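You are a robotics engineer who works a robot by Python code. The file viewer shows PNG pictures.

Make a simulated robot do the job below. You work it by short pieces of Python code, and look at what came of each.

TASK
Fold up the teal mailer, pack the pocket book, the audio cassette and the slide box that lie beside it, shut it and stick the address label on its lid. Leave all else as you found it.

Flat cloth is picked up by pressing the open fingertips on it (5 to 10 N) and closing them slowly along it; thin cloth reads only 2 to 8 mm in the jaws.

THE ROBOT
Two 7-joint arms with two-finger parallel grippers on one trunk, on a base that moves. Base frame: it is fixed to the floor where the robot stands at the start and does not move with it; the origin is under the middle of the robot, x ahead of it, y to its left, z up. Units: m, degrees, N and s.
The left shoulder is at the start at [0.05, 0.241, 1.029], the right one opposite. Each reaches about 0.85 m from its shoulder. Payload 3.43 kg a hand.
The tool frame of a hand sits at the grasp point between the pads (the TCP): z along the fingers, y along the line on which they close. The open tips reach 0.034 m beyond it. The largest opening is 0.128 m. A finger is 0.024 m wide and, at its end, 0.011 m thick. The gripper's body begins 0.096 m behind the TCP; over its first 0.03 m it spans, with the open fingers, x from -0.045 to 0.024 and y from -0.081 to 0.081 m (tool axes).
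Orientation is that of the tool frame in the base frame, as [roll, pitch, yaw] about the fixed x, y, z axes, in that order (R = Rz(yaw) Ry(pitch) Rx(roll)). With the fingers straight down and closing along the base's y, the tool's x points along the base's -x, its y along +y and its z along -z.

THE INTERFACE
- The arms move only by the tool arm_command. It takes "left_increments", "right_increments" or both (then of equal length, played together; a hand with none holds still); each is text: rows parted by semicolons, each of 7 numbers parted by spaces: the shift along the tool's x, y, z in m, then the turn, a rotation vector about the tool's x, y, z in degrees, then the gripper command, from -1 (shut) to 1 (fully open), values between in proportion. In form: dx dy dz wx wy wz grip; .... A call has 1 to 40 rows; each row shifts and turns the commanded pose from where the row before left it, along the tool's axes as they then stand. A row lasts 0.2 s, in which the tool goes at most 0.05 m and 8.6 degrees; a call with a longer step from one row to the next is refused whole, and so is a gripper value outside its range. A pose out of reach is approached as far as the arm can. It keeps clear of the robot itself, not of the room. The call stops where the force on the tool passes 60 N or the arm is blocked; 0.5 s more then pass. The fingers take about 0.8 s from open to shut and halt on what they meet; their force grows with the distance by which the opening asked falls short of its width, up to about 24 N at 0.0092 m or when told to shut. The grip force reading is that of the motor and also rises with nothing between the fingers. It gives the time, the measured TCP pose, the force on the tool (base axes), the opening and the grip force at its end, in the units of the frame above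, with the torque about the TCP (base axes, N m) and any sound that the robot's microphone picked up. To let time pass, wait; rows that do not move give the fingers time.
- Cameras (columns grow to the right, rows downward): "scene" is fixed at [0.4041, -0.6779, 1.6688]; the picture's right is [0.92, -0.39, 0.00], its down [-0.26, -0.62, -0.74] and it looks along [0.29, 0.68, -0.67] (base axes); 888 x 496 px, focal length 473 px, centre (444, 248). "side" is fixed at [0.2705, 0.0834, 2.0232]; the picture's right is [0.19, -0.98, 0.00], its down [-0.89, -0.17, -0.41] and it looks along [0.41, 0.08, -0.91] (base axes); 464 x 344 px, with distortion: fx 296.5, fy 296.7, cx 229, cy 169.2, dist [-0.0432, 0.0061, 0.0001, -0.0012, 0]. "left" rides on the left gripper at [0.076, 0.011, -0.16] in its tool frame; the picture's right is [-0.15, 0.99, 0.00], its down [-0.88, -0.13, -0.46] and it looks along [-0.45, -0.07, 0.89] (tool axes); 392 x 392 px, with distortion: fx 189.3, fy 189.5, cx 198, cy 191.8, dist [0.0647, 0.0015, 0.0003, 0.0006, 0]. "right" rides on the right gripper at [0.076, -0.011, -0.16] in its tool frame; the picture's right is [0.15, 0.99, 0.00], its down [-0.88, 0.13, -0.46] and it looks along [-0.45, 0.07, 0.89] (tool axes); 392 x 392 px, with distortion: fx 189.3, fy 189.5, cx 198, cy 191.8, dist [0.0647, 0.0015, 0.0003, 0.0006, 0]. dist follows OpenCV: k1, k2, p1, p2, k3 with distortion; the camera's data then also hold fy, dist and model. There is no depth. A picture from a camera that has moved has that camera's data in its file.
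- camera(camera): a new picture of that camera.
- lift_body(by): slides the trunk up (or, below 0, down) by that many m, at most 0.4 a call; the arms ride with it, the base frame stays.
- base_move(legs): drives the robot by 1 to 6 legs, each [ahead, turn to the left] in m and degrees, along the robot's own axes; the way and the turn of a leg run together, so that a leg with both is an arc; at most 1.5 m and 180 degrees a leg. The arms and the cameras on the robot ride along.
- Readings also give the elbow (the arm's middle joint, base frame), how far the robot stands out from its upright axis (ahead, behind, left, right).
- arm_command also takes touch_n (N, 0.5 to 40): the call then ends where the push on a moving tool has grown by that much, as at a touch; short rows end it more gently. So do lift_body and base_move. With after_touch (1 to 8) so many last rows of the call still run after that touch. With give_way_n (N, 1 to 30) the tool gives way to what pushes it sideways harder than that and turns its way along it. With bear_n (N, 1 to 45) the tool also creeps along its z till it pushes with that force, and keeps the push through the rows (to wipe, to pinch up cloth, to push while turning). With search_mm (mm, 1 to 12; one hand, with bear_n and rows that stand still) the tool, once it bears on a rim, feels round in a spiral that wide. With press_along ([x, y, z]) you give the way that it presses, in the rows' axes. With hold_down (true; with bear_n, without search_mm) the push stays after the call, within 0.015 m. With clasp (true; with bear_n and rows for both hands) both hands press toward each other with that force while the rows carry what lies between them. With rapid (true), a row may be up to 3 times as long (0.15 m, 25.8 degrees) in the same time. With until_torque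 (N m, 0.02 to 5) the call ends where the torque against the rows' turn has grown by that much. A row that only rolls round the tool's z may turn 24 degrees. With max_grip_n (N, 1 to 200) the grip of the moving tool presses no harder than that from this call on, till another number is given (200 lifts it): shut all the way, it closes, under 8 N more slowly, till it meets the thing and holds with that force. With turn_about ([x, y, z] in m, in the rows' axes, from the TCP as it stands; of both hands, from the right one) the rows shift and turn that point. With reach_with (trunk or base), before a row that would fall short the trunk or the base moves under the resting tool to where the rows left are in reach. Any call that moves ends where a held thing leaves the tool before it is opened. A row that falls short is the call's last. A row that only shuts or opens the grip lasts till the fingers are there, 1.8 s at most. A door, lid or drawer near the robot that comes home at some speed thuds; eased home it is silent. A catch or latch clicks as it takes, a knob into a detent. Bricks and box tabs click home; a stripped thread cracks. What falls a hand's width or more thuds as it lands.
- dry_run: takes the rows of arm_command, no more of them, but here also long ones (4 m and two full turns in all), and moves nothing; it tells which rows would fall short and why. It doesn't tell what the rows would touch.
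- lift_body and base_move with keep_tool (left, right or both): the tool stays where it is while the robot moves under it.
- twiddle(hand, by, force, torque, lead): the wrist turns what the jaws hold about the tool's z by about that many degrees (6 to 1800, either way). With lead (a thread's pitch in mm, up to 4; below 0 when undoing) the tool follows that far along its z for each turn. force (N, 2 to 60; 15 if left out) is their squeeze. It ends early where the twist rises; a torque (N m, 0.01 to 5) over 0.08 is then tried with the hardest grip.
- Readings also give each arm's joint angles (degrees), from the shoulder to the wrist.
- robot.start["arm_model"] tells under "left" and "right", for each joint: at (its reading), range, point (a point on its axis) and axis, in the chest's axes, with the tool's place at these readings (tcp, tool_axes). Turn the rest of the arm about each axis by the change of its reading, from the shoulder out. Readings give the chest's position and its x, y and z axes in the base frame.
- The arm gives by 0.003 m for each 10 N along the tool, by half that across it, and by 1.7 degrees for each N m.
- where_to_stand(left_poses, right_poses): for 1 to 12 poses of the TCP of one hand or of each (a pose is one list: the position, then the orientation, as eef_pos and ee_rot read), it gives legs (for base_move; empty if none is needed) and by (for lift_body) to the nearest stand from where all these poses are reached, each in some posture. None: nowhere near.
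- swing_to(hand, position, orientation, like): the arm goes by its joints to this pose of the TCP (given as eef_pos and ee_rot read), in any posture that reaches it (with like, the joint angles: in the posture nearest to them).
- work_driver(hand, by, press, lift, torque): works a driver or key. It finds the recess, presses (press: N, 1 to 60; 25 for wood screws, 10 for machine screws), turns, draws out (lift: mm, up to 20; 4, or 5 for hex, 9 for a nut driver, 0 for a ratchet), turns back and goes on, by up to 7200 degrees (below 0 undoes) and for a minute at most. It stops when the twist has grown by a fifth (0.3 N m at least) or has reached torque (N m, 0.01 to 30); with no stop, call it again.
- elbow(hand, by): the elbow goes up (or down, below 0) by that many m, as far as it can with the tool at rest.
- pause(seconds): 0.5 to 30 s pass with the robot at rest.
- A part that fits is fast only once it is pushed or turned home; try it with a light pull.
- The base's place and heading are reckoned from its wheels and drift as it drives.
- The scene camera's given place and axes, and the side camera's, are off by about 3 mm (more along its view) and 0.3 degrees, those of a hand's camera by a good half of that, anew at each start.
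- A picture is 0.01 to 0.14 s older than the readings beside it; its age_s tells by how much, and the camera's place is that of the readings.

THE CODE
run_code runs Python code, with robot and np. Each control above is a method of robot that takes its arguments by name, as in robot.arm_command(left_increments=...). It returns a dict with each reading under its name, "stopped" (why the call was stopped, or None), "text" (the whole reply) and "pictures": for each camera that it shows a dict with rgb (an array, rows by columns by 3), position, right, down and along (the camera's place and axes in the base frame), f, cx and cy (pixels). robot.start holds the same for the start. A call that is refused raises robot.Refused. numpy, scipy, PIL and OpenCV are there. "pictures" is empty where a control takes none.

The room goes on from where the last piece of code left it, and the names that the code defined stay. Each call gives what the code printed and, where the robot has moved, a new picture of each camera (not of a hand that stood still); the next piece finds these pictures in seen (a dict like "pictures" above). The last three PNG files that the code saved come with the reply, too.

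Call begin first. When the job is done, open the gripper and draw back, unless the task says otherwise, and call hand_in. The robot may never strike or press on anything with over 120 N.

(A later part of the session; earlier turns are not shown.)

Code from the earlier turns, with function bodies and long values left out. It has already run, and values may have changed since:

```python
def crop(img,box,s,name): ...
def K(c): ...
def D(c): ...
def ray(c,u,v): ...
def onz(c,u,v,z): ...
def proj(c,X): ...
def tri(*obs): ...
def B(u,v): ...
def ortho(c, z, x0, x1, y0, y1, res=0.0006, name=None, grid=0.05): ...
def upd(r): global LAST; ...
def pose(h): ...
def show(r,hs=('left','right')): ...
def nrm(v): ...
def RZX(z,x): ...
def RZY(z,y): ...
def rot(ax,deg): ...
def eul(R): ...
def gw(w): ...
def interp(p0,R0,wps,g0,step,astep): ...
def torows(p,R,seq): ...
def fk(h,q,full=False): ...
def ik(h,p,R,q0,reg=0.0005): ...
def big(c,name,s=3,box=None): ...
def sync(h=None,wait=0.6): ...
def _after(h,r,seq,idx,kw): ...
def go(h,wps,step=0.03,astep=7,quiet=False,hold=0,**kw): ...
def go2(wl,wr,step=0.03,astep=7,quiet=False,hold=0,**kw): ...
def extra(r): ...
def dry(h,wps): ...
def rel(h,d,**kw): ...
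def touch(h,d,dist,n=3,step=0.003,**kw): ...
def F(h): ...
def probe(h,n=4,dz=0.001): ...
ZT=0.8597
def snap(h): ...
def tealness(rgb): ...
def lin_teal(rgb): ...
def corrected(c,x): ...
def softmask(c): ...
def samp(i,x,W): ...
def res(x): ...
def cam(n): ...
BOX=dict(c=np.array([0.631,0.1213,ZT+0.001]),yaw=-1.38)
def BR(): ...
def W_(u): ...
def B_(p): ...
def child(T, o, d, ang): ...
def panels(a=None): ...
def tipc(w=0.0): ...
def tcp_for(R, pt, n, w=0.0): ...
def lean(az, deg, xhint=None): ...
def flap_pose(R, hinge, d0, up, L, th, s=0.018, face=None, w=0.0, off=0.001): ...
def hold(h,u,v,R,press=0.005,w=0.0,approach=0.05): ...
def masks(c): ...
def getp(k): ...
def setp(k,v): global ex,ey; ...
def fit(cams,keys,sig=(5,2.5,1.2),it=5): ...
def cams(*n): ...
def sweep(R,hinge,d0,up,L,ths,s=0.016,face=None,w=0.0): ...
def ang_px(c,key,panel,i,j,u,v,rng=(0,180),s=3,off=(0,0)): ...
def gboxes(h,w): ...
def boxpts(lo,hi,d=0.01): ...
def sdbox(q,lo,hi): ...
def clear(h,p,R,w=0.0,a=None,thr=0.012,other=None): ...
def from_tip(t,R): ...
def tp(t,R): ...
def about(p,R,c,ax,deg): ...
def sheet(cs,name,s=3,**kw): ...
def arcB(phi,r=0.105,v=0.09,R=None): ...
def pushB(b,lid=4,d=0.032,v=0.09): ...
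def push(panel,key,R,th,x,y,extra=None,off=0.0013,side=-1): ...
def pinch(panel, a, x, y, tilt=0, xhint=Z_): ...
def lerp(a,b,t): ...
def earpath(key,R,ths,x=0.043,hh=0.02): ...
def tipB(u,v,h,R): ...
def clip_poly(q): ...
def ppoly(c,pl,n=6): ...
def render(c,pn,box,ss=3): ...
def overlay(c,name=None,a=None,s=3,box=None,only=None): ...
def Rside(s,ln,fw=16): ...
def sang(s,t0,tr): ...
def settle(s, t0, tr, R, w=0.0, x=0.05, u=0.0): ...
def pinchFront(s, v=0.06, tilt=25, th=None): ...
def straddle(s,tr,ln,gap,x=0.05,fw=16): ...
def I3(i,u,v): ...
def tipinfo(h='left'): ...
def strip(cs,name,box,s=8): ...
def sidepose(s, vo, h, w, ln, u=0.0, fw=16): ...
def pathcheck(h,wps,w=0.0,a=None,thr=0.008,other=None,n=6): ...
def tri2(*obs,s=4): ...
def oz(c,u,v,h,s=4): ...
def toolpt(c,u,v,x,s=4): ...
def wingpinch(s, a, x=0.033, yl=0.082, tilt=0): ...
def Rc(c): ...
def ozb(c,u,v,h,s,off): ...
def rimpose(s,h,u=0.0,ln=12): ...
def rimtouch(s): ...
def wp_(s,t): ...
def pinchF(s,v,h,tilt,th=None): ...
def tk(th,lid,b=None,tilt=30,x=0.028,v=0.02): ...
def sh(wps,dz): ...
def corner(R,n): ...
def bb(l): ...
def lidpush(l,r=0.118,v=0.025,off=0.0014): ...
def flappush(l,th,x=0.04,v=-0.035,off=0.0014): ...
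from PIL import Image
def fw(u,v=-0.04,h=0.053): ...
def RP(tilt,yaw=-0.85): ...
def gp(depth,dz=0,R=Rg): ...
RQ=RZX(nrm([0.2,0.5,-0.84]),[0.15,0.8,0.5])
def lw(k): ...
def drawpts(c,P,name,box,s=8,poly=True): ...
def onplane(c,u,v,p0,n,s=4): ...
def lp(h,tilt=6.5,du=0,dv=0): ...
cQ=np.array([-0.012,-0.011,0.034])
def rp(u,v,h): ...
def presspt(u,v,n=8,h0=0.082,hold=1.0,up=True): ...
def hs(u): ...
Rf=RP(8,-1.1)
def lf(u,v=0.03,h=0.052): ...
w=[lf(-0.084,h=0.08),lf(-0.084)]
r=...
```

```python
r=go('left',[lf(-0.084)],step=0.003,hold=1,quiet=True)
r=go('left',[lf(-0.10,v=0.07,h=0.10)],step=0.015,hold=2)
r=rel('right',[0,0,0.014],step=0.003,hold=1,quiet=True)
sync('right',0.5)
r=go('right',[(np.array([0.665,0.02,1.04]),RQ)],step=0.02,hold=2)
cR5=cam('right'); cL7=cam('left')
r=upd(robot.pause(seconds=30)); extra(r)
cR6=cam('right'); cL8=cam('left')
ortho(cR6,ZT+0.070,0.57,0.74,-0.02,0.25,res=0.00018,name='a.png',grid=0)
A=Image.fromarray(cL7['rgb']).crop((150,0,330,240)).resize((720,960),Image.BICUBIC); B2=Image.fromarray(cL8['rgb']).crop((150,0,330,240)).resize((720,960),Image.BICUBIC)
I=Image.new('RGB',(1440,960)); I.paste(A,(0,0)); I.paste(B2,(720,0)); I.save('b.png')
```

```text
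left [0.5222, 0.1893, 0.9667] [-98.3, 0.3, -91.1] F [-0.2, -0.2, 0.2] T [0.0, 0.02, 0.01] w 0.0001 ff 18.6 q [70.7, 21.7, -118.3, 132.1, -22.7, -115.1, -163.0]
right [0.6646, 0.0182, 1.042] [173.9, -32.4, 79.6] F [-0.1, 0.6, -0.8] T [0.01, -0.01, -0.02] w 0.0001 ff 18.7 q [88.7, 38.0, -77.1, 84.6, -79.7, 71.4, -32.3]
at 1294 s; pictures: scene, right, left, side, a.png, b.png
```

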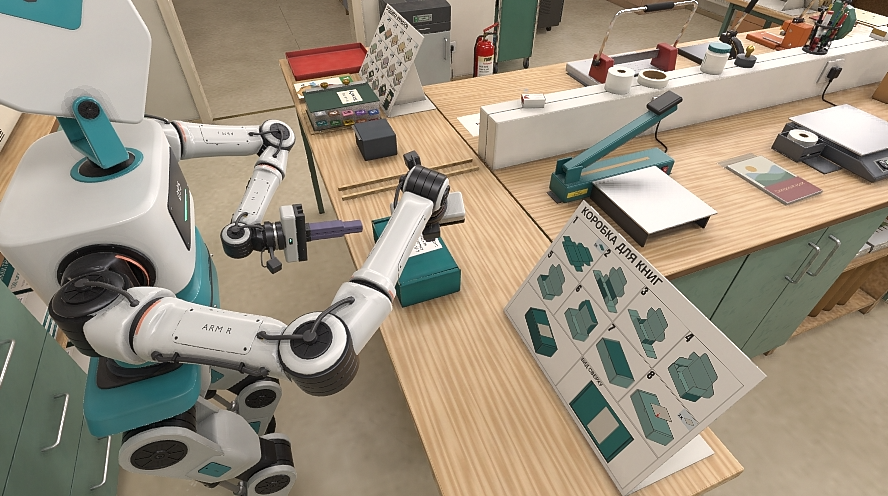

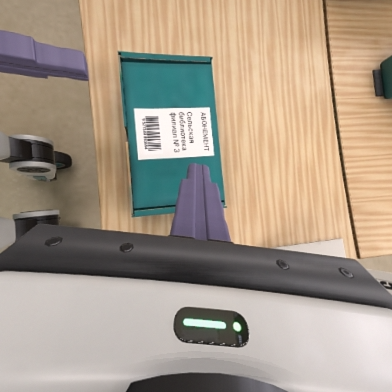

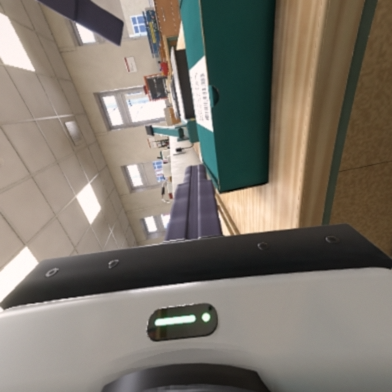

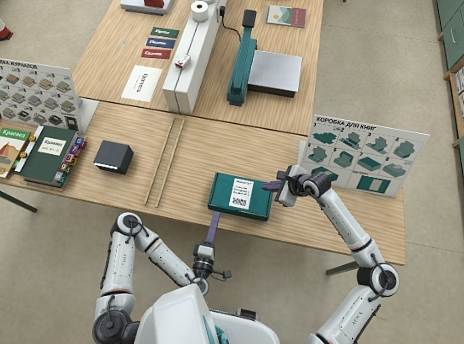

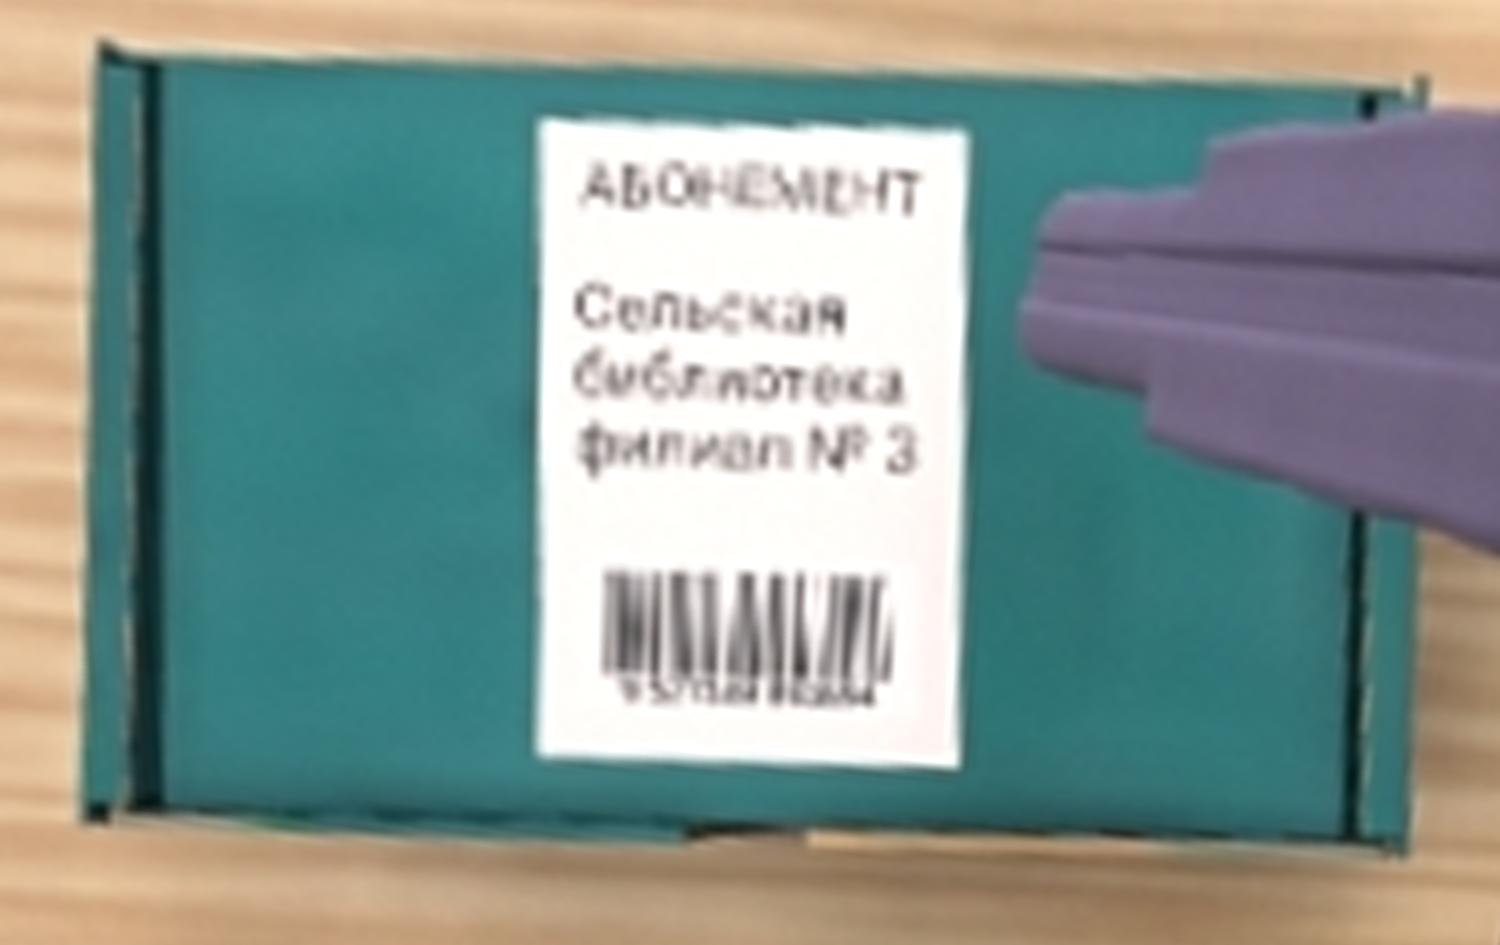

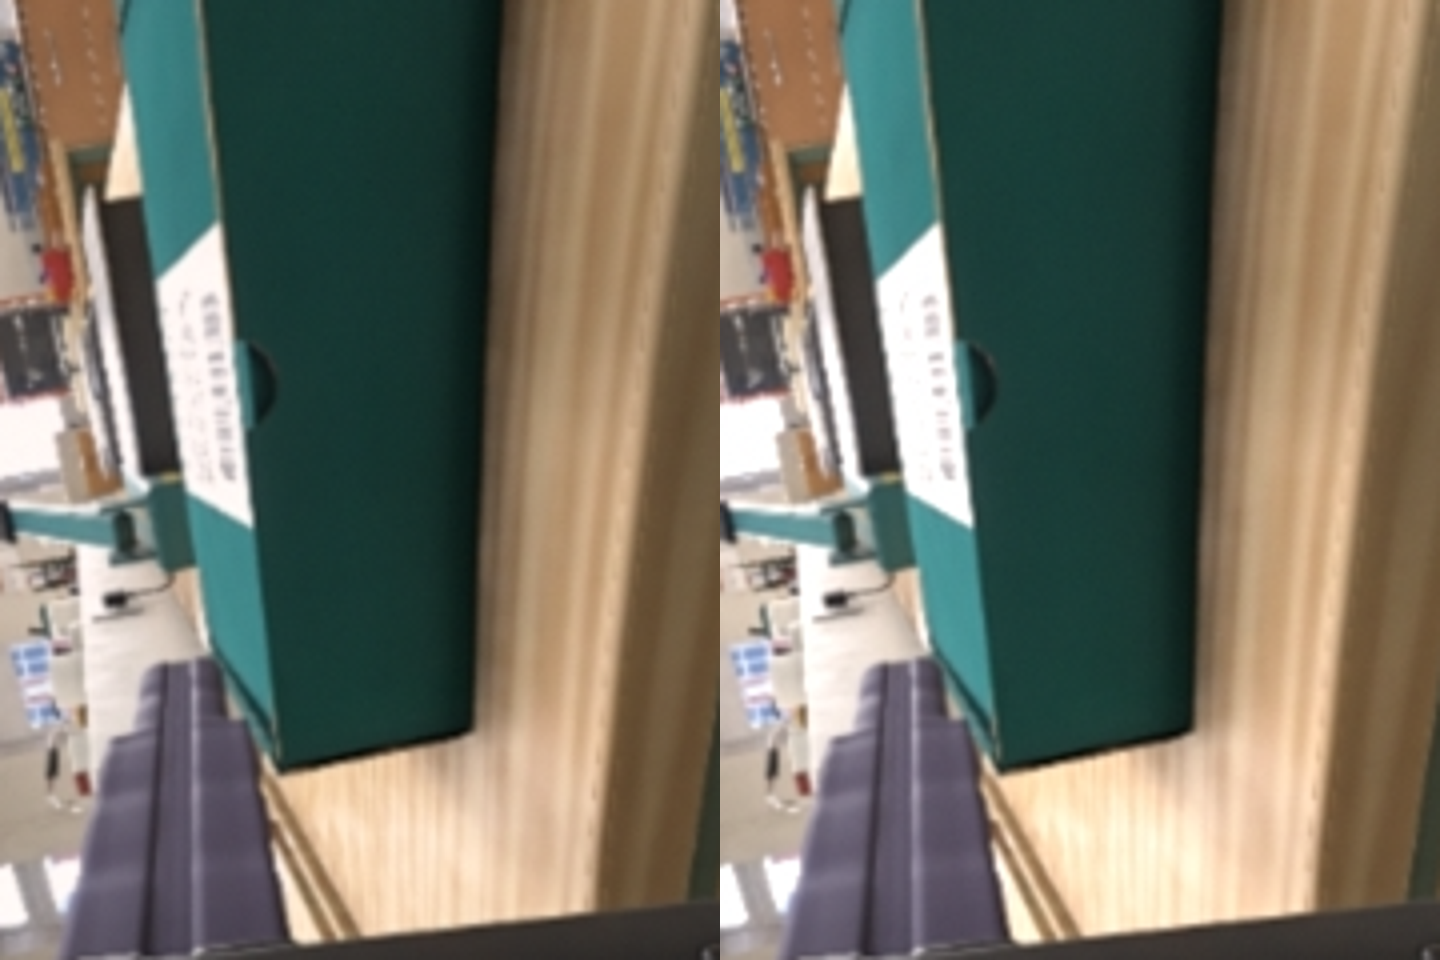

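```python
sync('right',0.5)
BOX['c']=np.array([0.6590,0.1150,0.8607]); BOX['yaw']=-1.4
r=go('right',[rp(0,0,0.09),rp(0,0,0.073)],step=0.015,hold=2,quiet=True)
for h in np.arange(0.070,0.062,-0.001):
    r=go('right',[rp(0,0,h)],step=0.002,hold=4,quiet=True)
    if r['right_force'][2]>2.4: break
print(h,r['right_force'])
c0=cam('scene'); c0l=cam('left')
for i in range(3):
    r=rel('right',[0,-0.002,0],step=0.001,hold=3,quiet=True); print(r['right_eef_pos'],r['right_force'])
c1l=cam('left')
r=rel('right',[0,0,0.014],step=0.003,hold=1,quiet=True)
sync('right',0.5)
r=go('right',[(np.array([0.665,0.02,1.04]),RQ)],step=0.02,hold=3)
cR7=cam('right')
ortho(cR7,ZT+0.070,0.57,0.74,-0.02,0.25,res=0.00018,name='a.png',grid=0)
A=Image.fromarray(c0l['rgb']).crop((150,0,330,240)).resize((720,960),Image.BICUBIC); B2=Image.fromarray(c1l['rgb']).crop((150,0,330,240)).resize((720,960),Image.BICUBIC)
I=Image.new('RGB',(1440,960)); I.paste(A,(0,0)); I.paste(B2,(720,0)); I.save('b.png')
```

```text
0.068 [0.3, 1.3, 3.2]
[0.6647, 0.1045, 0.9662] [1.5, 1.8, 3.9]
[0.6638, 0.1024, 0.9651] [-0.4, 2.8, 3.1]
[0.6647, 0.1003, 0.9659] [-0.1, 1.7, 3.4]
right [0.6646, 0.0197, 1.0399] [173.9, -32.2, 79.6] F [0.7, 0.8, -0.3] T [-0.03, -0.01, -0.03] w 0.0001 ff 18.8 q [88.4, 37.7, -77.3, 84.6, -80.1, 70.9, -32.2]
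at 1308 s; pictures: scene, side, a.png, b.png
```

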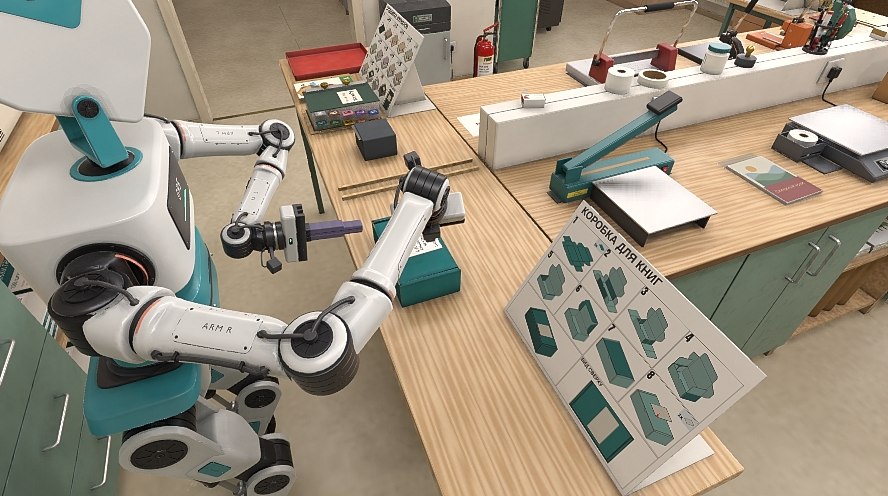

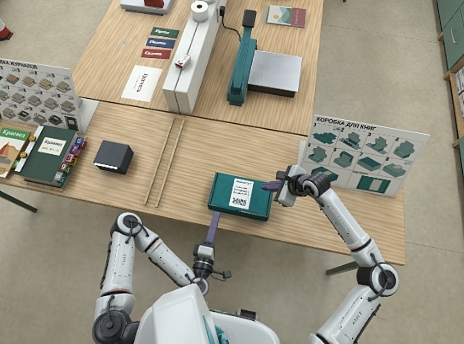

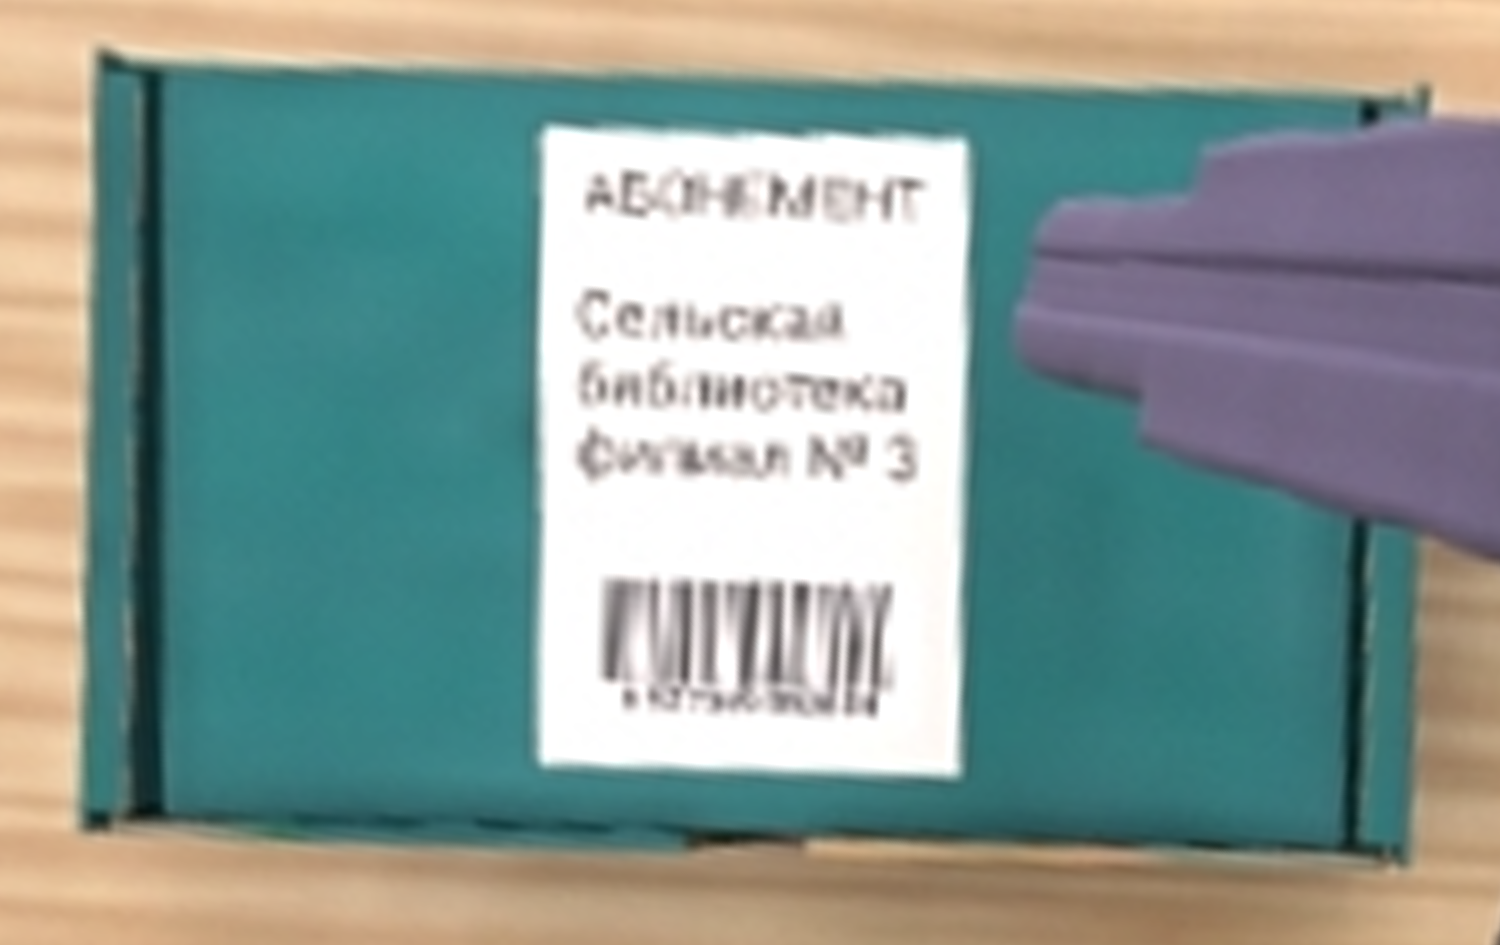

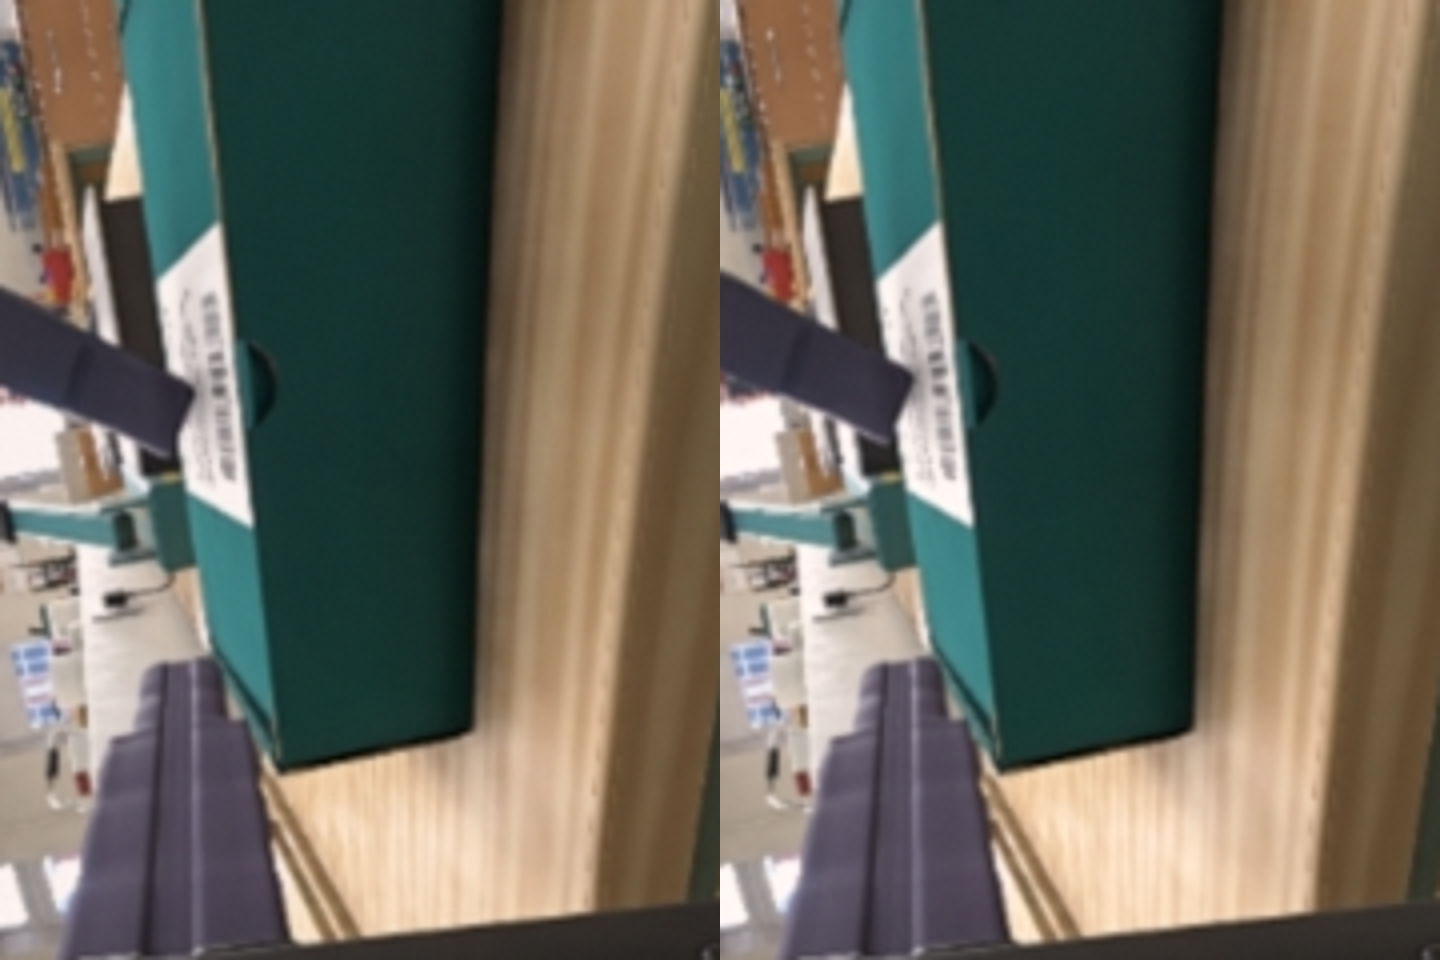

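```python
sync(wait=0.5)
wl=[(np.array([0.52,0.30,1.04]),RP(12,-5),-1),(np.array([0.50,0.42,1.08]),RP(25,-15),1)]
wr=[(np.array([0.62,-0.03,1.09]),RQ,-1),(np.array([0.50,-0.16,1.10]),RQ,1)]
dry('left',wl); dry('right',wr)
go('left',wl,step=0.025,hold=2); go('right',wr,step=0.025,hold=2)
r=upd(robot.pause(seconds=20)); extra(r)
s0=robot.start['pictures']; sc=robot.camera(camera='scene')['pictures']['scene']; sd=robot.camera(camera='side')['pictures']['side']
I=Image.new('RGB',(1400,1500)); 
I.paste(Image.fromarray(s0['scene']['rgb']).crop((188,0,888,375+0)).resize((1400,750),Image.BICUBIC),(0,0)); I.paste(Image.fromarray(sc['rgb']).crop((188,0,888,375)).resize((1400,750),Image.BICUBIC),(0,750)); I.save('a.png')
I=Image.new('RGB',(1392,1560)); 
I.paste(Image.fromarray(s0['side']['rgb']).crop((0,0,464,260)).resize((1392,780),Image.BICUBIC),(0,0)); I.paste(Image.fromarray(sd['rgb']).crop((0,0,464,260)).resize((1392,780),Image.BICUBIC),(0,780)); I.save('b.png')
big(sc,'c.png',s=10,box=(350,195,480,320))
```

```text
DRY left 4 left hand would fall short: row 2, 3, 4 (row 2: joint 4 at its end (1 is at the shoulder); short by 0.069 m and 3.0 degrees; the last pose is in reach with the trunk moved by -0.15 m; with reach_with the robot looks for a place from which the rows are in reach)
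DRY right 3 every row is in reach
left [0.524, 0.2453, 1.0011] [-100.3, -0.3, -93.0] F [-0.3, -0.4, 0.4] T [0.02, -0.02, 0.02] w 0.0001 ff 18.6 q [78.3, 36.8, -119.6, 143.8, -20.7, -107.4, -163.0]
  > left hand out of reach, approached as far as the arm can: row 4 (row 4: joint 4 at its end (1 is at the shoulder); short by 0.022 m and 1.0 degrees)
right [0.5, -0.1582, 1.0969] [173.9, -32.1, 79.3] F [-0.5, -0.5, -0.1] T [0.07, 0.01, -0.01] w 0.1275 ff 0.0 q [89.0, 80.1, -66.4, 114.8, -63.8, 82.1, -39.2]
at 1333 s; pictures: scene, right, left, side, a.png, b.png, c.png
```

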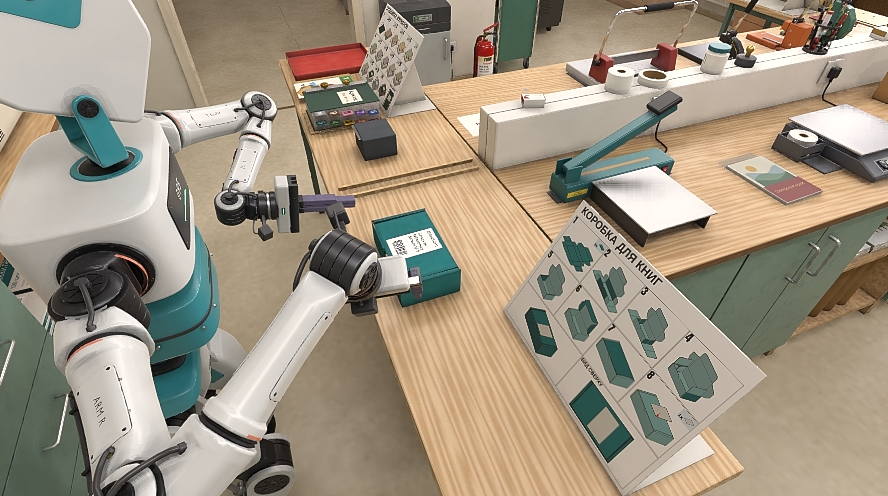

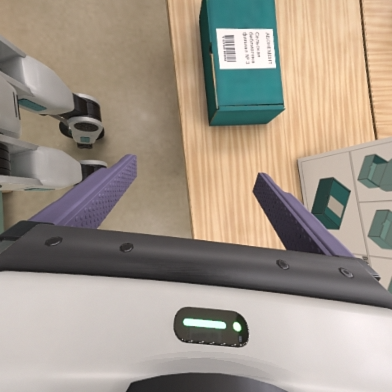

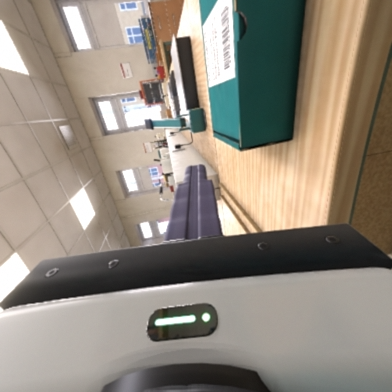

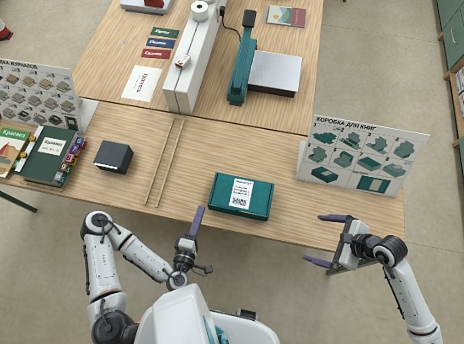

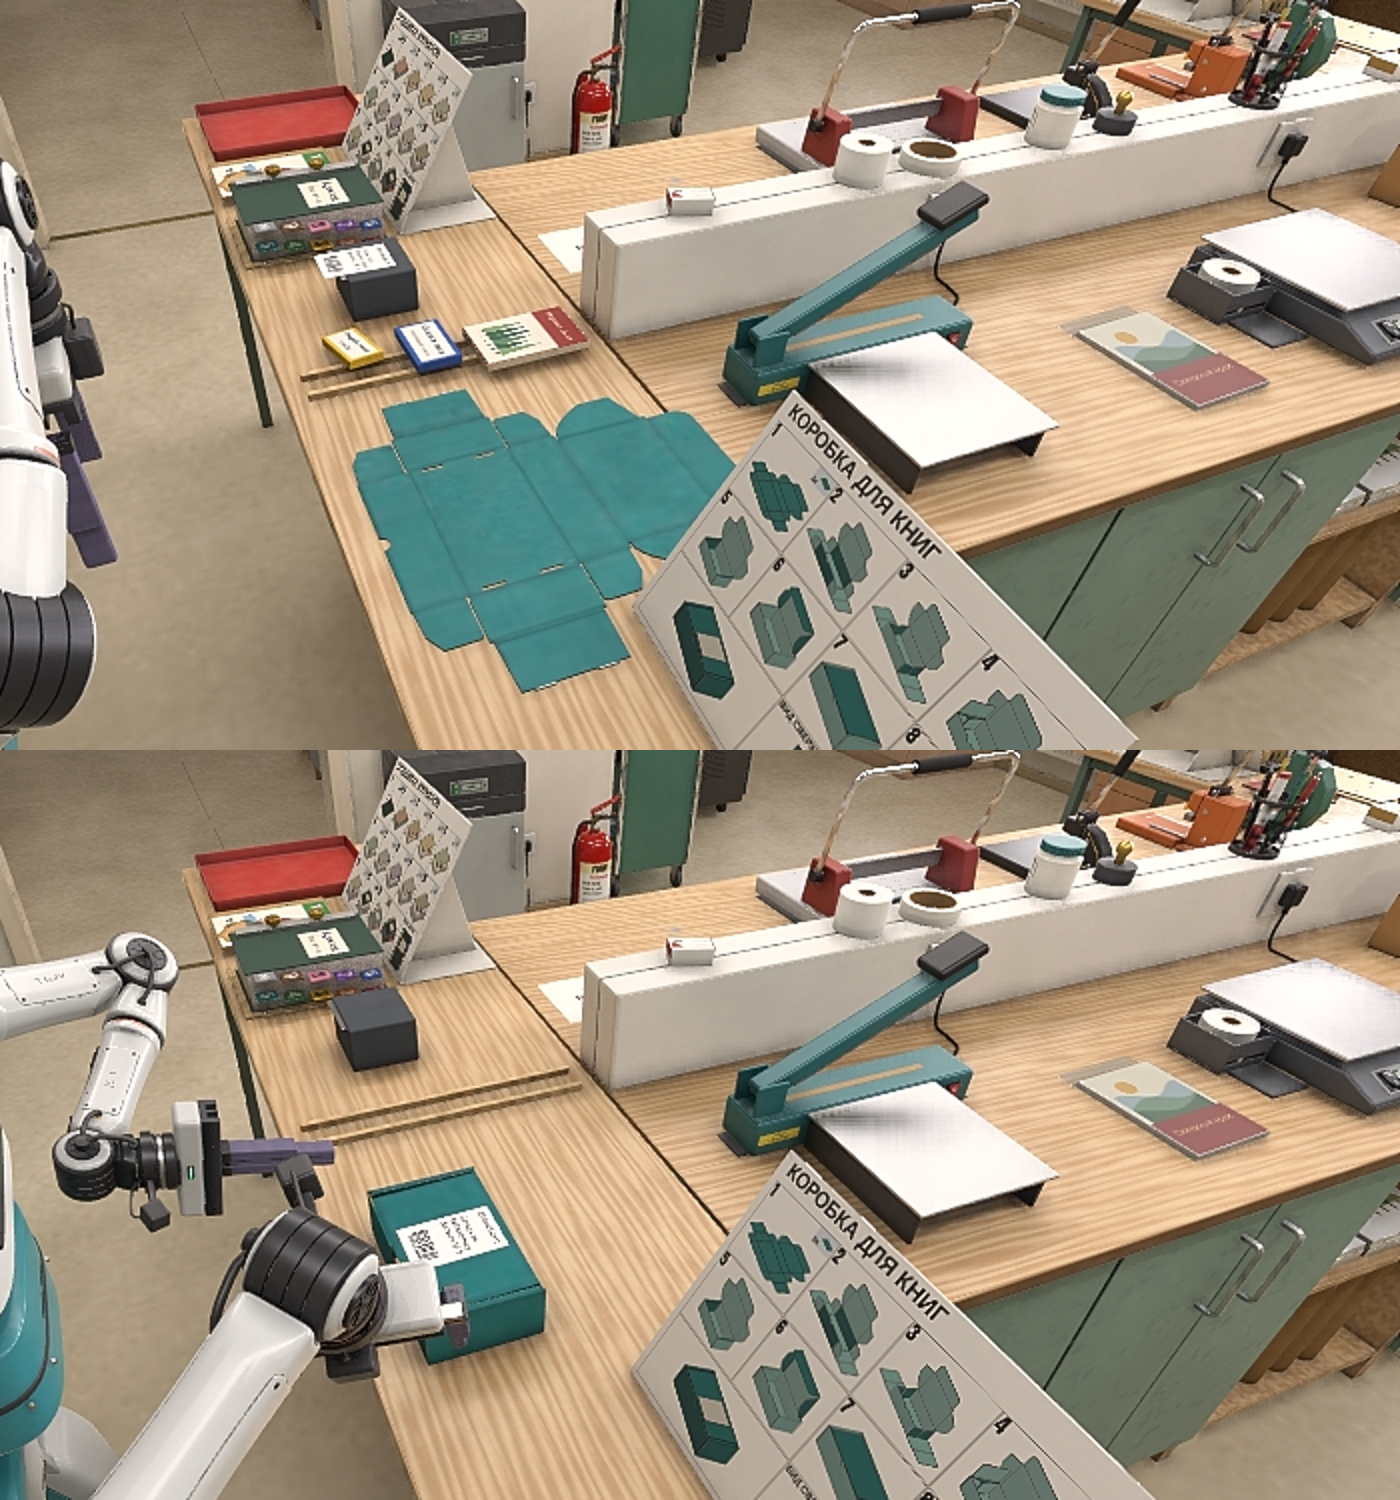

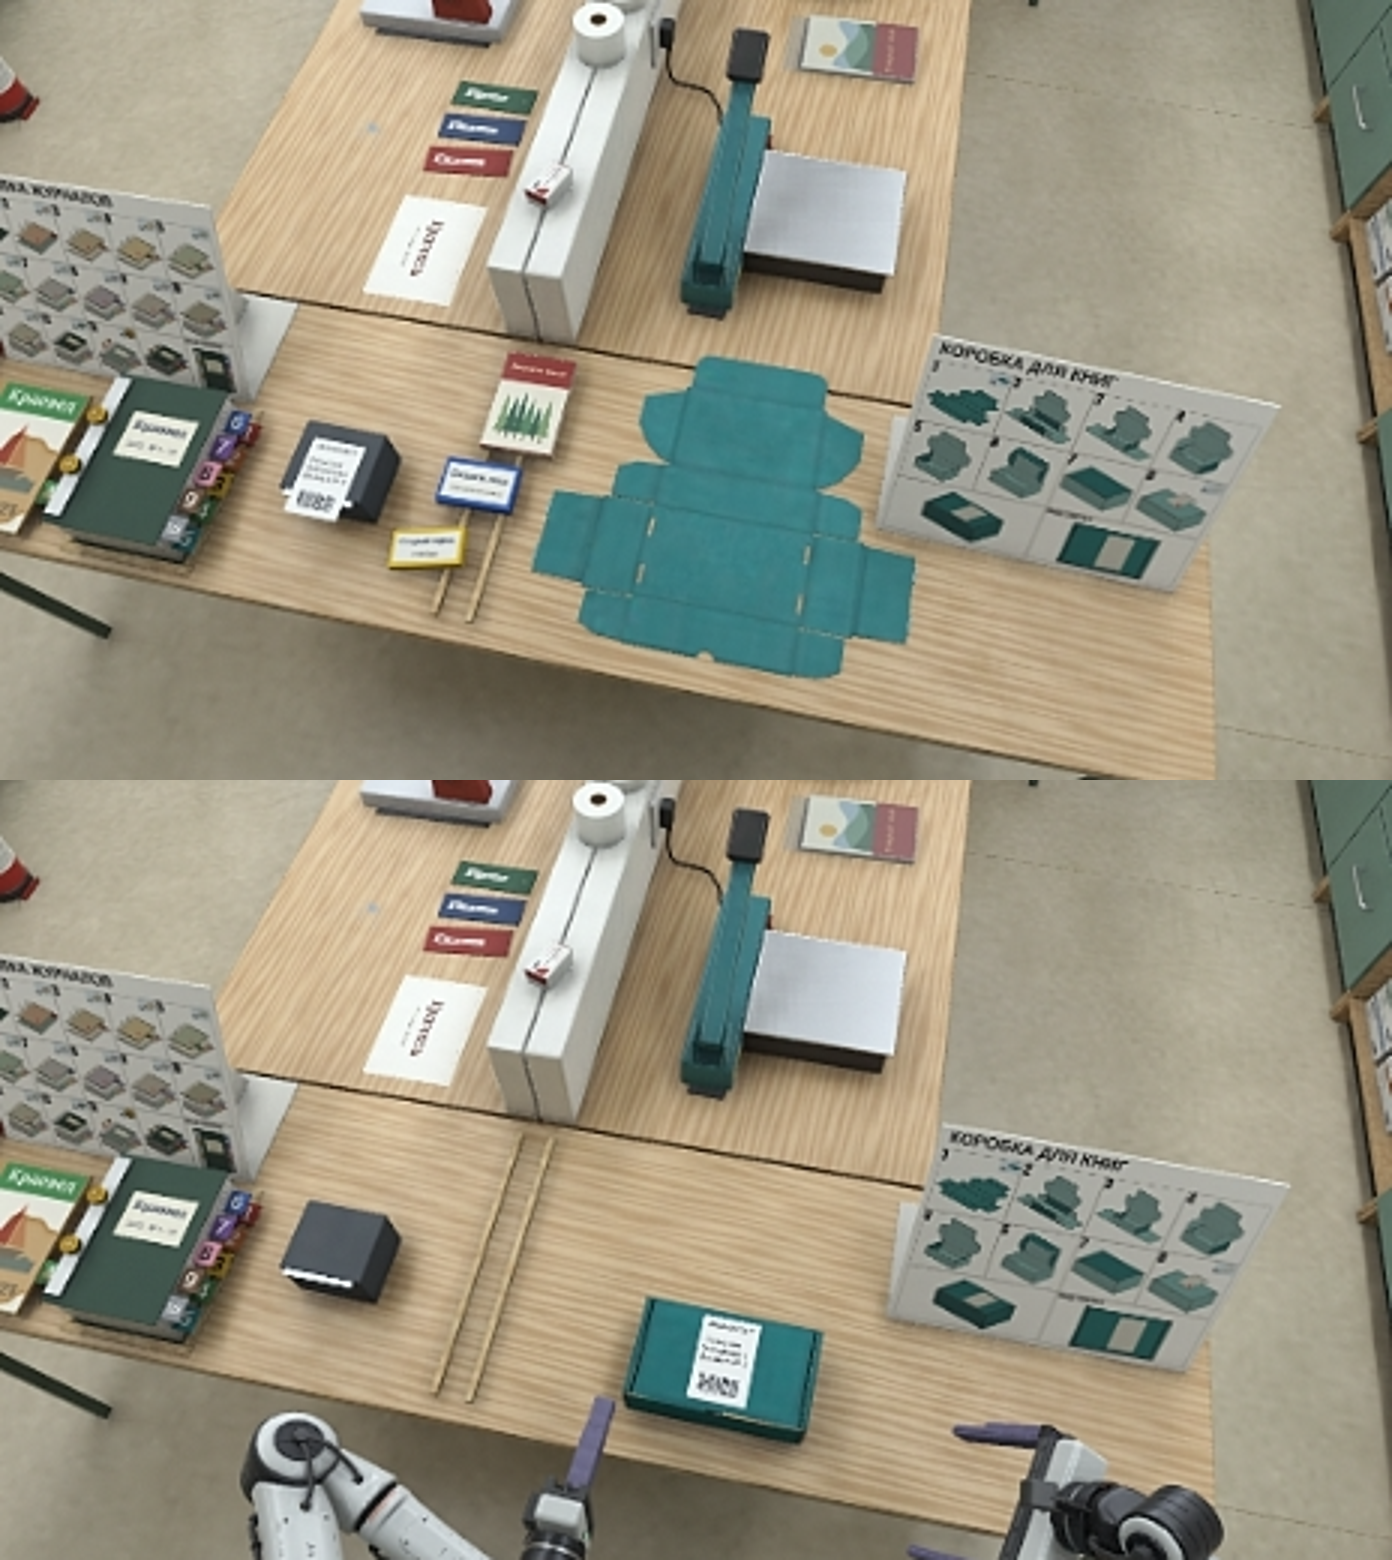

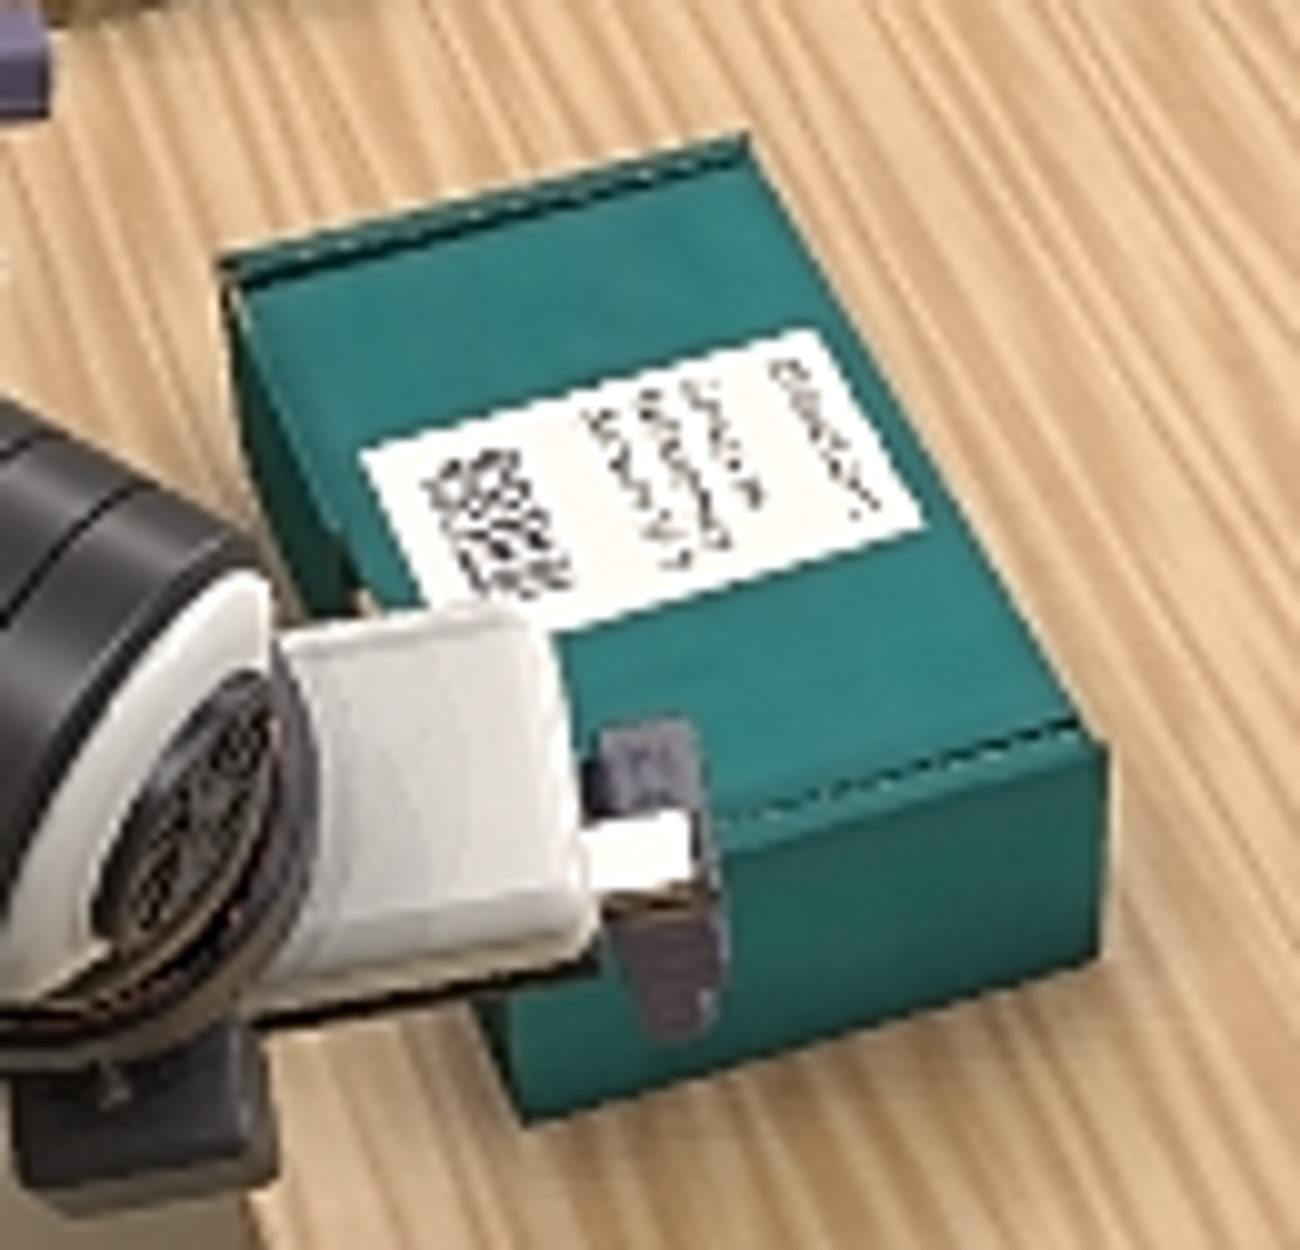

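```python
sync(wait=0.5)
wl=[(np.array([0.565,0.28,1.02]),RP(14,-8),-1),(np.array([0.57,0.42,1.05]),RP(25,-20),-1),(np.array([0.52,0.50,1.09]),RP(35,-30),1)]
r=dry('left',wl)
if 'every row is in reach' in r['text']:
    go('left',wl,step=0.025,hold=4)
r=upd(robot.pause(seconds=3)); show(r)
big(robot.camera(camera='side')['pictures']['side'],'a.png',s=8,box=(170,140,330,250))
```

```text
DRY left 5 left hand would fall short: row 1, 2, 3, 4, 5 (row 1: joint 4 at its end (1 is at the shoulder); short by 0.048 m and 5.0 degrees; another posture of the arm reaches the last pose; with reach_with the robot looks for a place from which the rows are in reach)
left [0.5241, 0.2452, 1.001] [-100.1, -0.1, -93.0] F [0.3, -0.3, 0.4] T [0.01, 0.02, 0.01] w 0.0001 ff 18.8 q [78.3, 36.7, -119.6, 143.7, -20.8, -107.5, -163.1]
right [0.5001, -0.1584, 1.0971] [173.9, -32.1, 79.2] F [0.5, -0.2, -0.6] T [-0.01, -0.07, 0.03] w 0.1275 ff 0.0 q [89.0, 80.0, -66.4, 114.7, -63.9, 82.2, -39.1]
at 1336 s; pictures: scene, side, a.png
```

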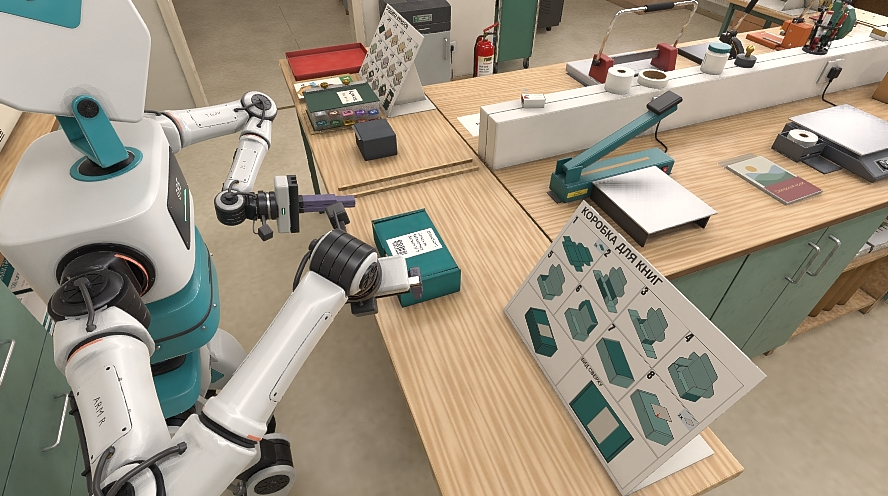

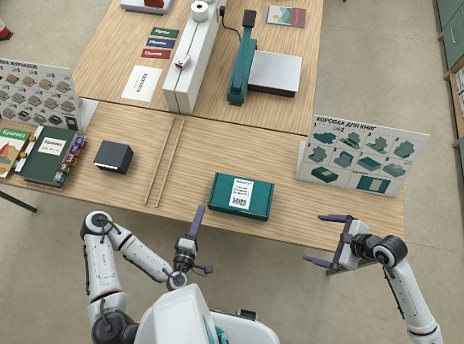

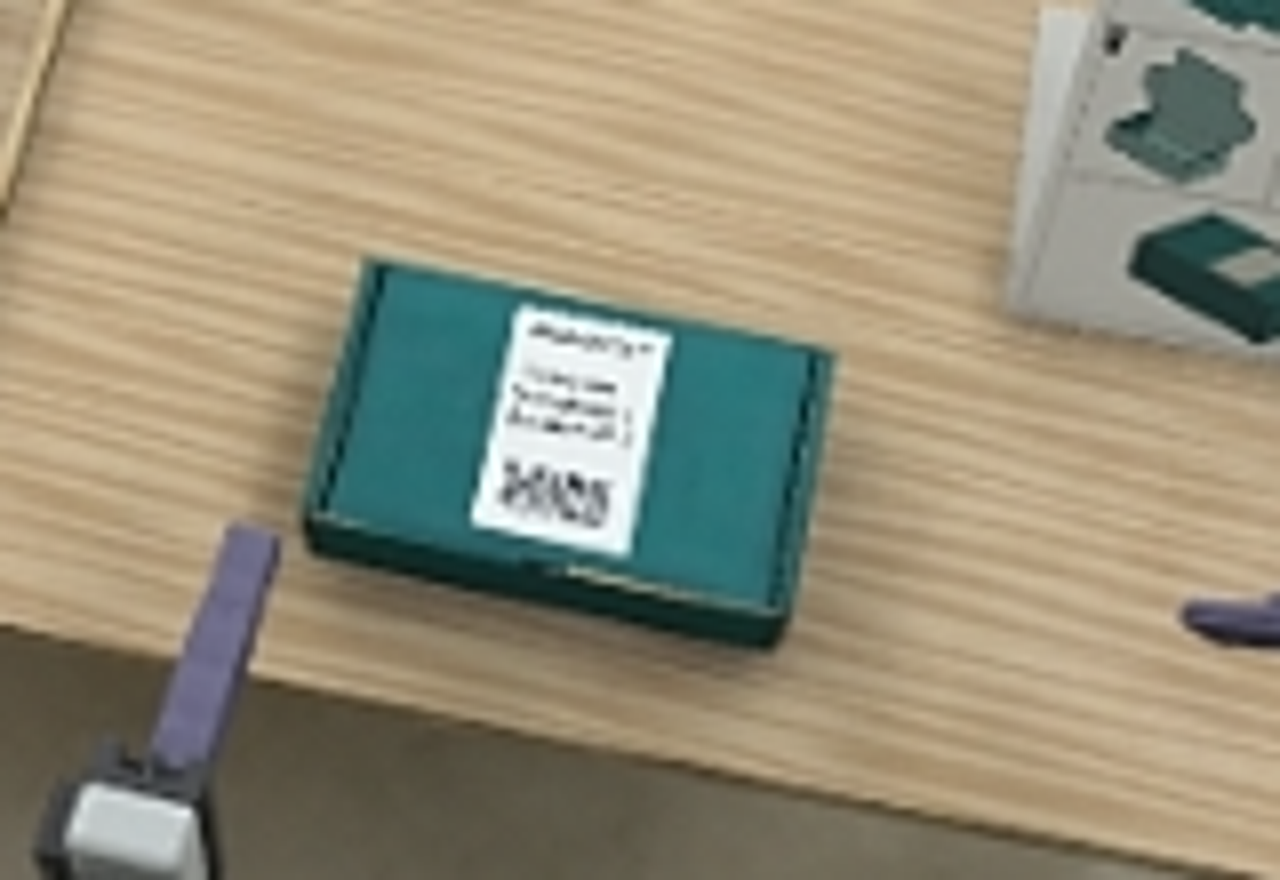

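```python
wl=[(np.array([0.60,0.26,1.012]),RP(11,-4),-1),(np.array([0.635,0.36,1.04]),RP(15,-20),-1),(np.array([0.58,0.43,1.07]),RP(28,-42),-1),(np.array([0.50,0.47,1.09]),RP(35,-50),1)]
r=dry('left',wl)
if 'every row is in reach' in r['text']:
    go('left',wl,step=0.025,hold=5)
r=upd(robot.pause(seconds=3)); show(r)
big(robot.camera(camera='side')['pictures']['side'],'a.png',s=8,box=(170,140,330,250))
```

```text
DRY left 6 left hand would fall short: row 4, 5, 6 (row 4: joint 3, 7 at its end (1 is at the shoulder); short by 0.03 m and 8.0 degrees; another posture of the arm reaches the last pose; with reach_with the robot looks for a place from which the rows are in reach)
left [0.5241, 0.2452, 1.001] [-100.1, -0.1, -93.0] F [0.3, 0.3, -0.7] T [0.0, 0.02, 0.0] w 0.0001 ff 19.2 q [78.3, 36.7, -119.6, 143.7, -20.8, -107.5, -163.1]
right [0.5001, -0.1584, 1.0971] [173.9, -32.1, 79.2] F [0.5, 0.3, -0.5] T [0.02, 0.0, 0.03] w 0.1275 ff 0.1 q [89.0, 80.0, -66.4, 114.7, -63.9, 82.2, -39.1]
at 1339 s; pictures: scene, side, a.png
```

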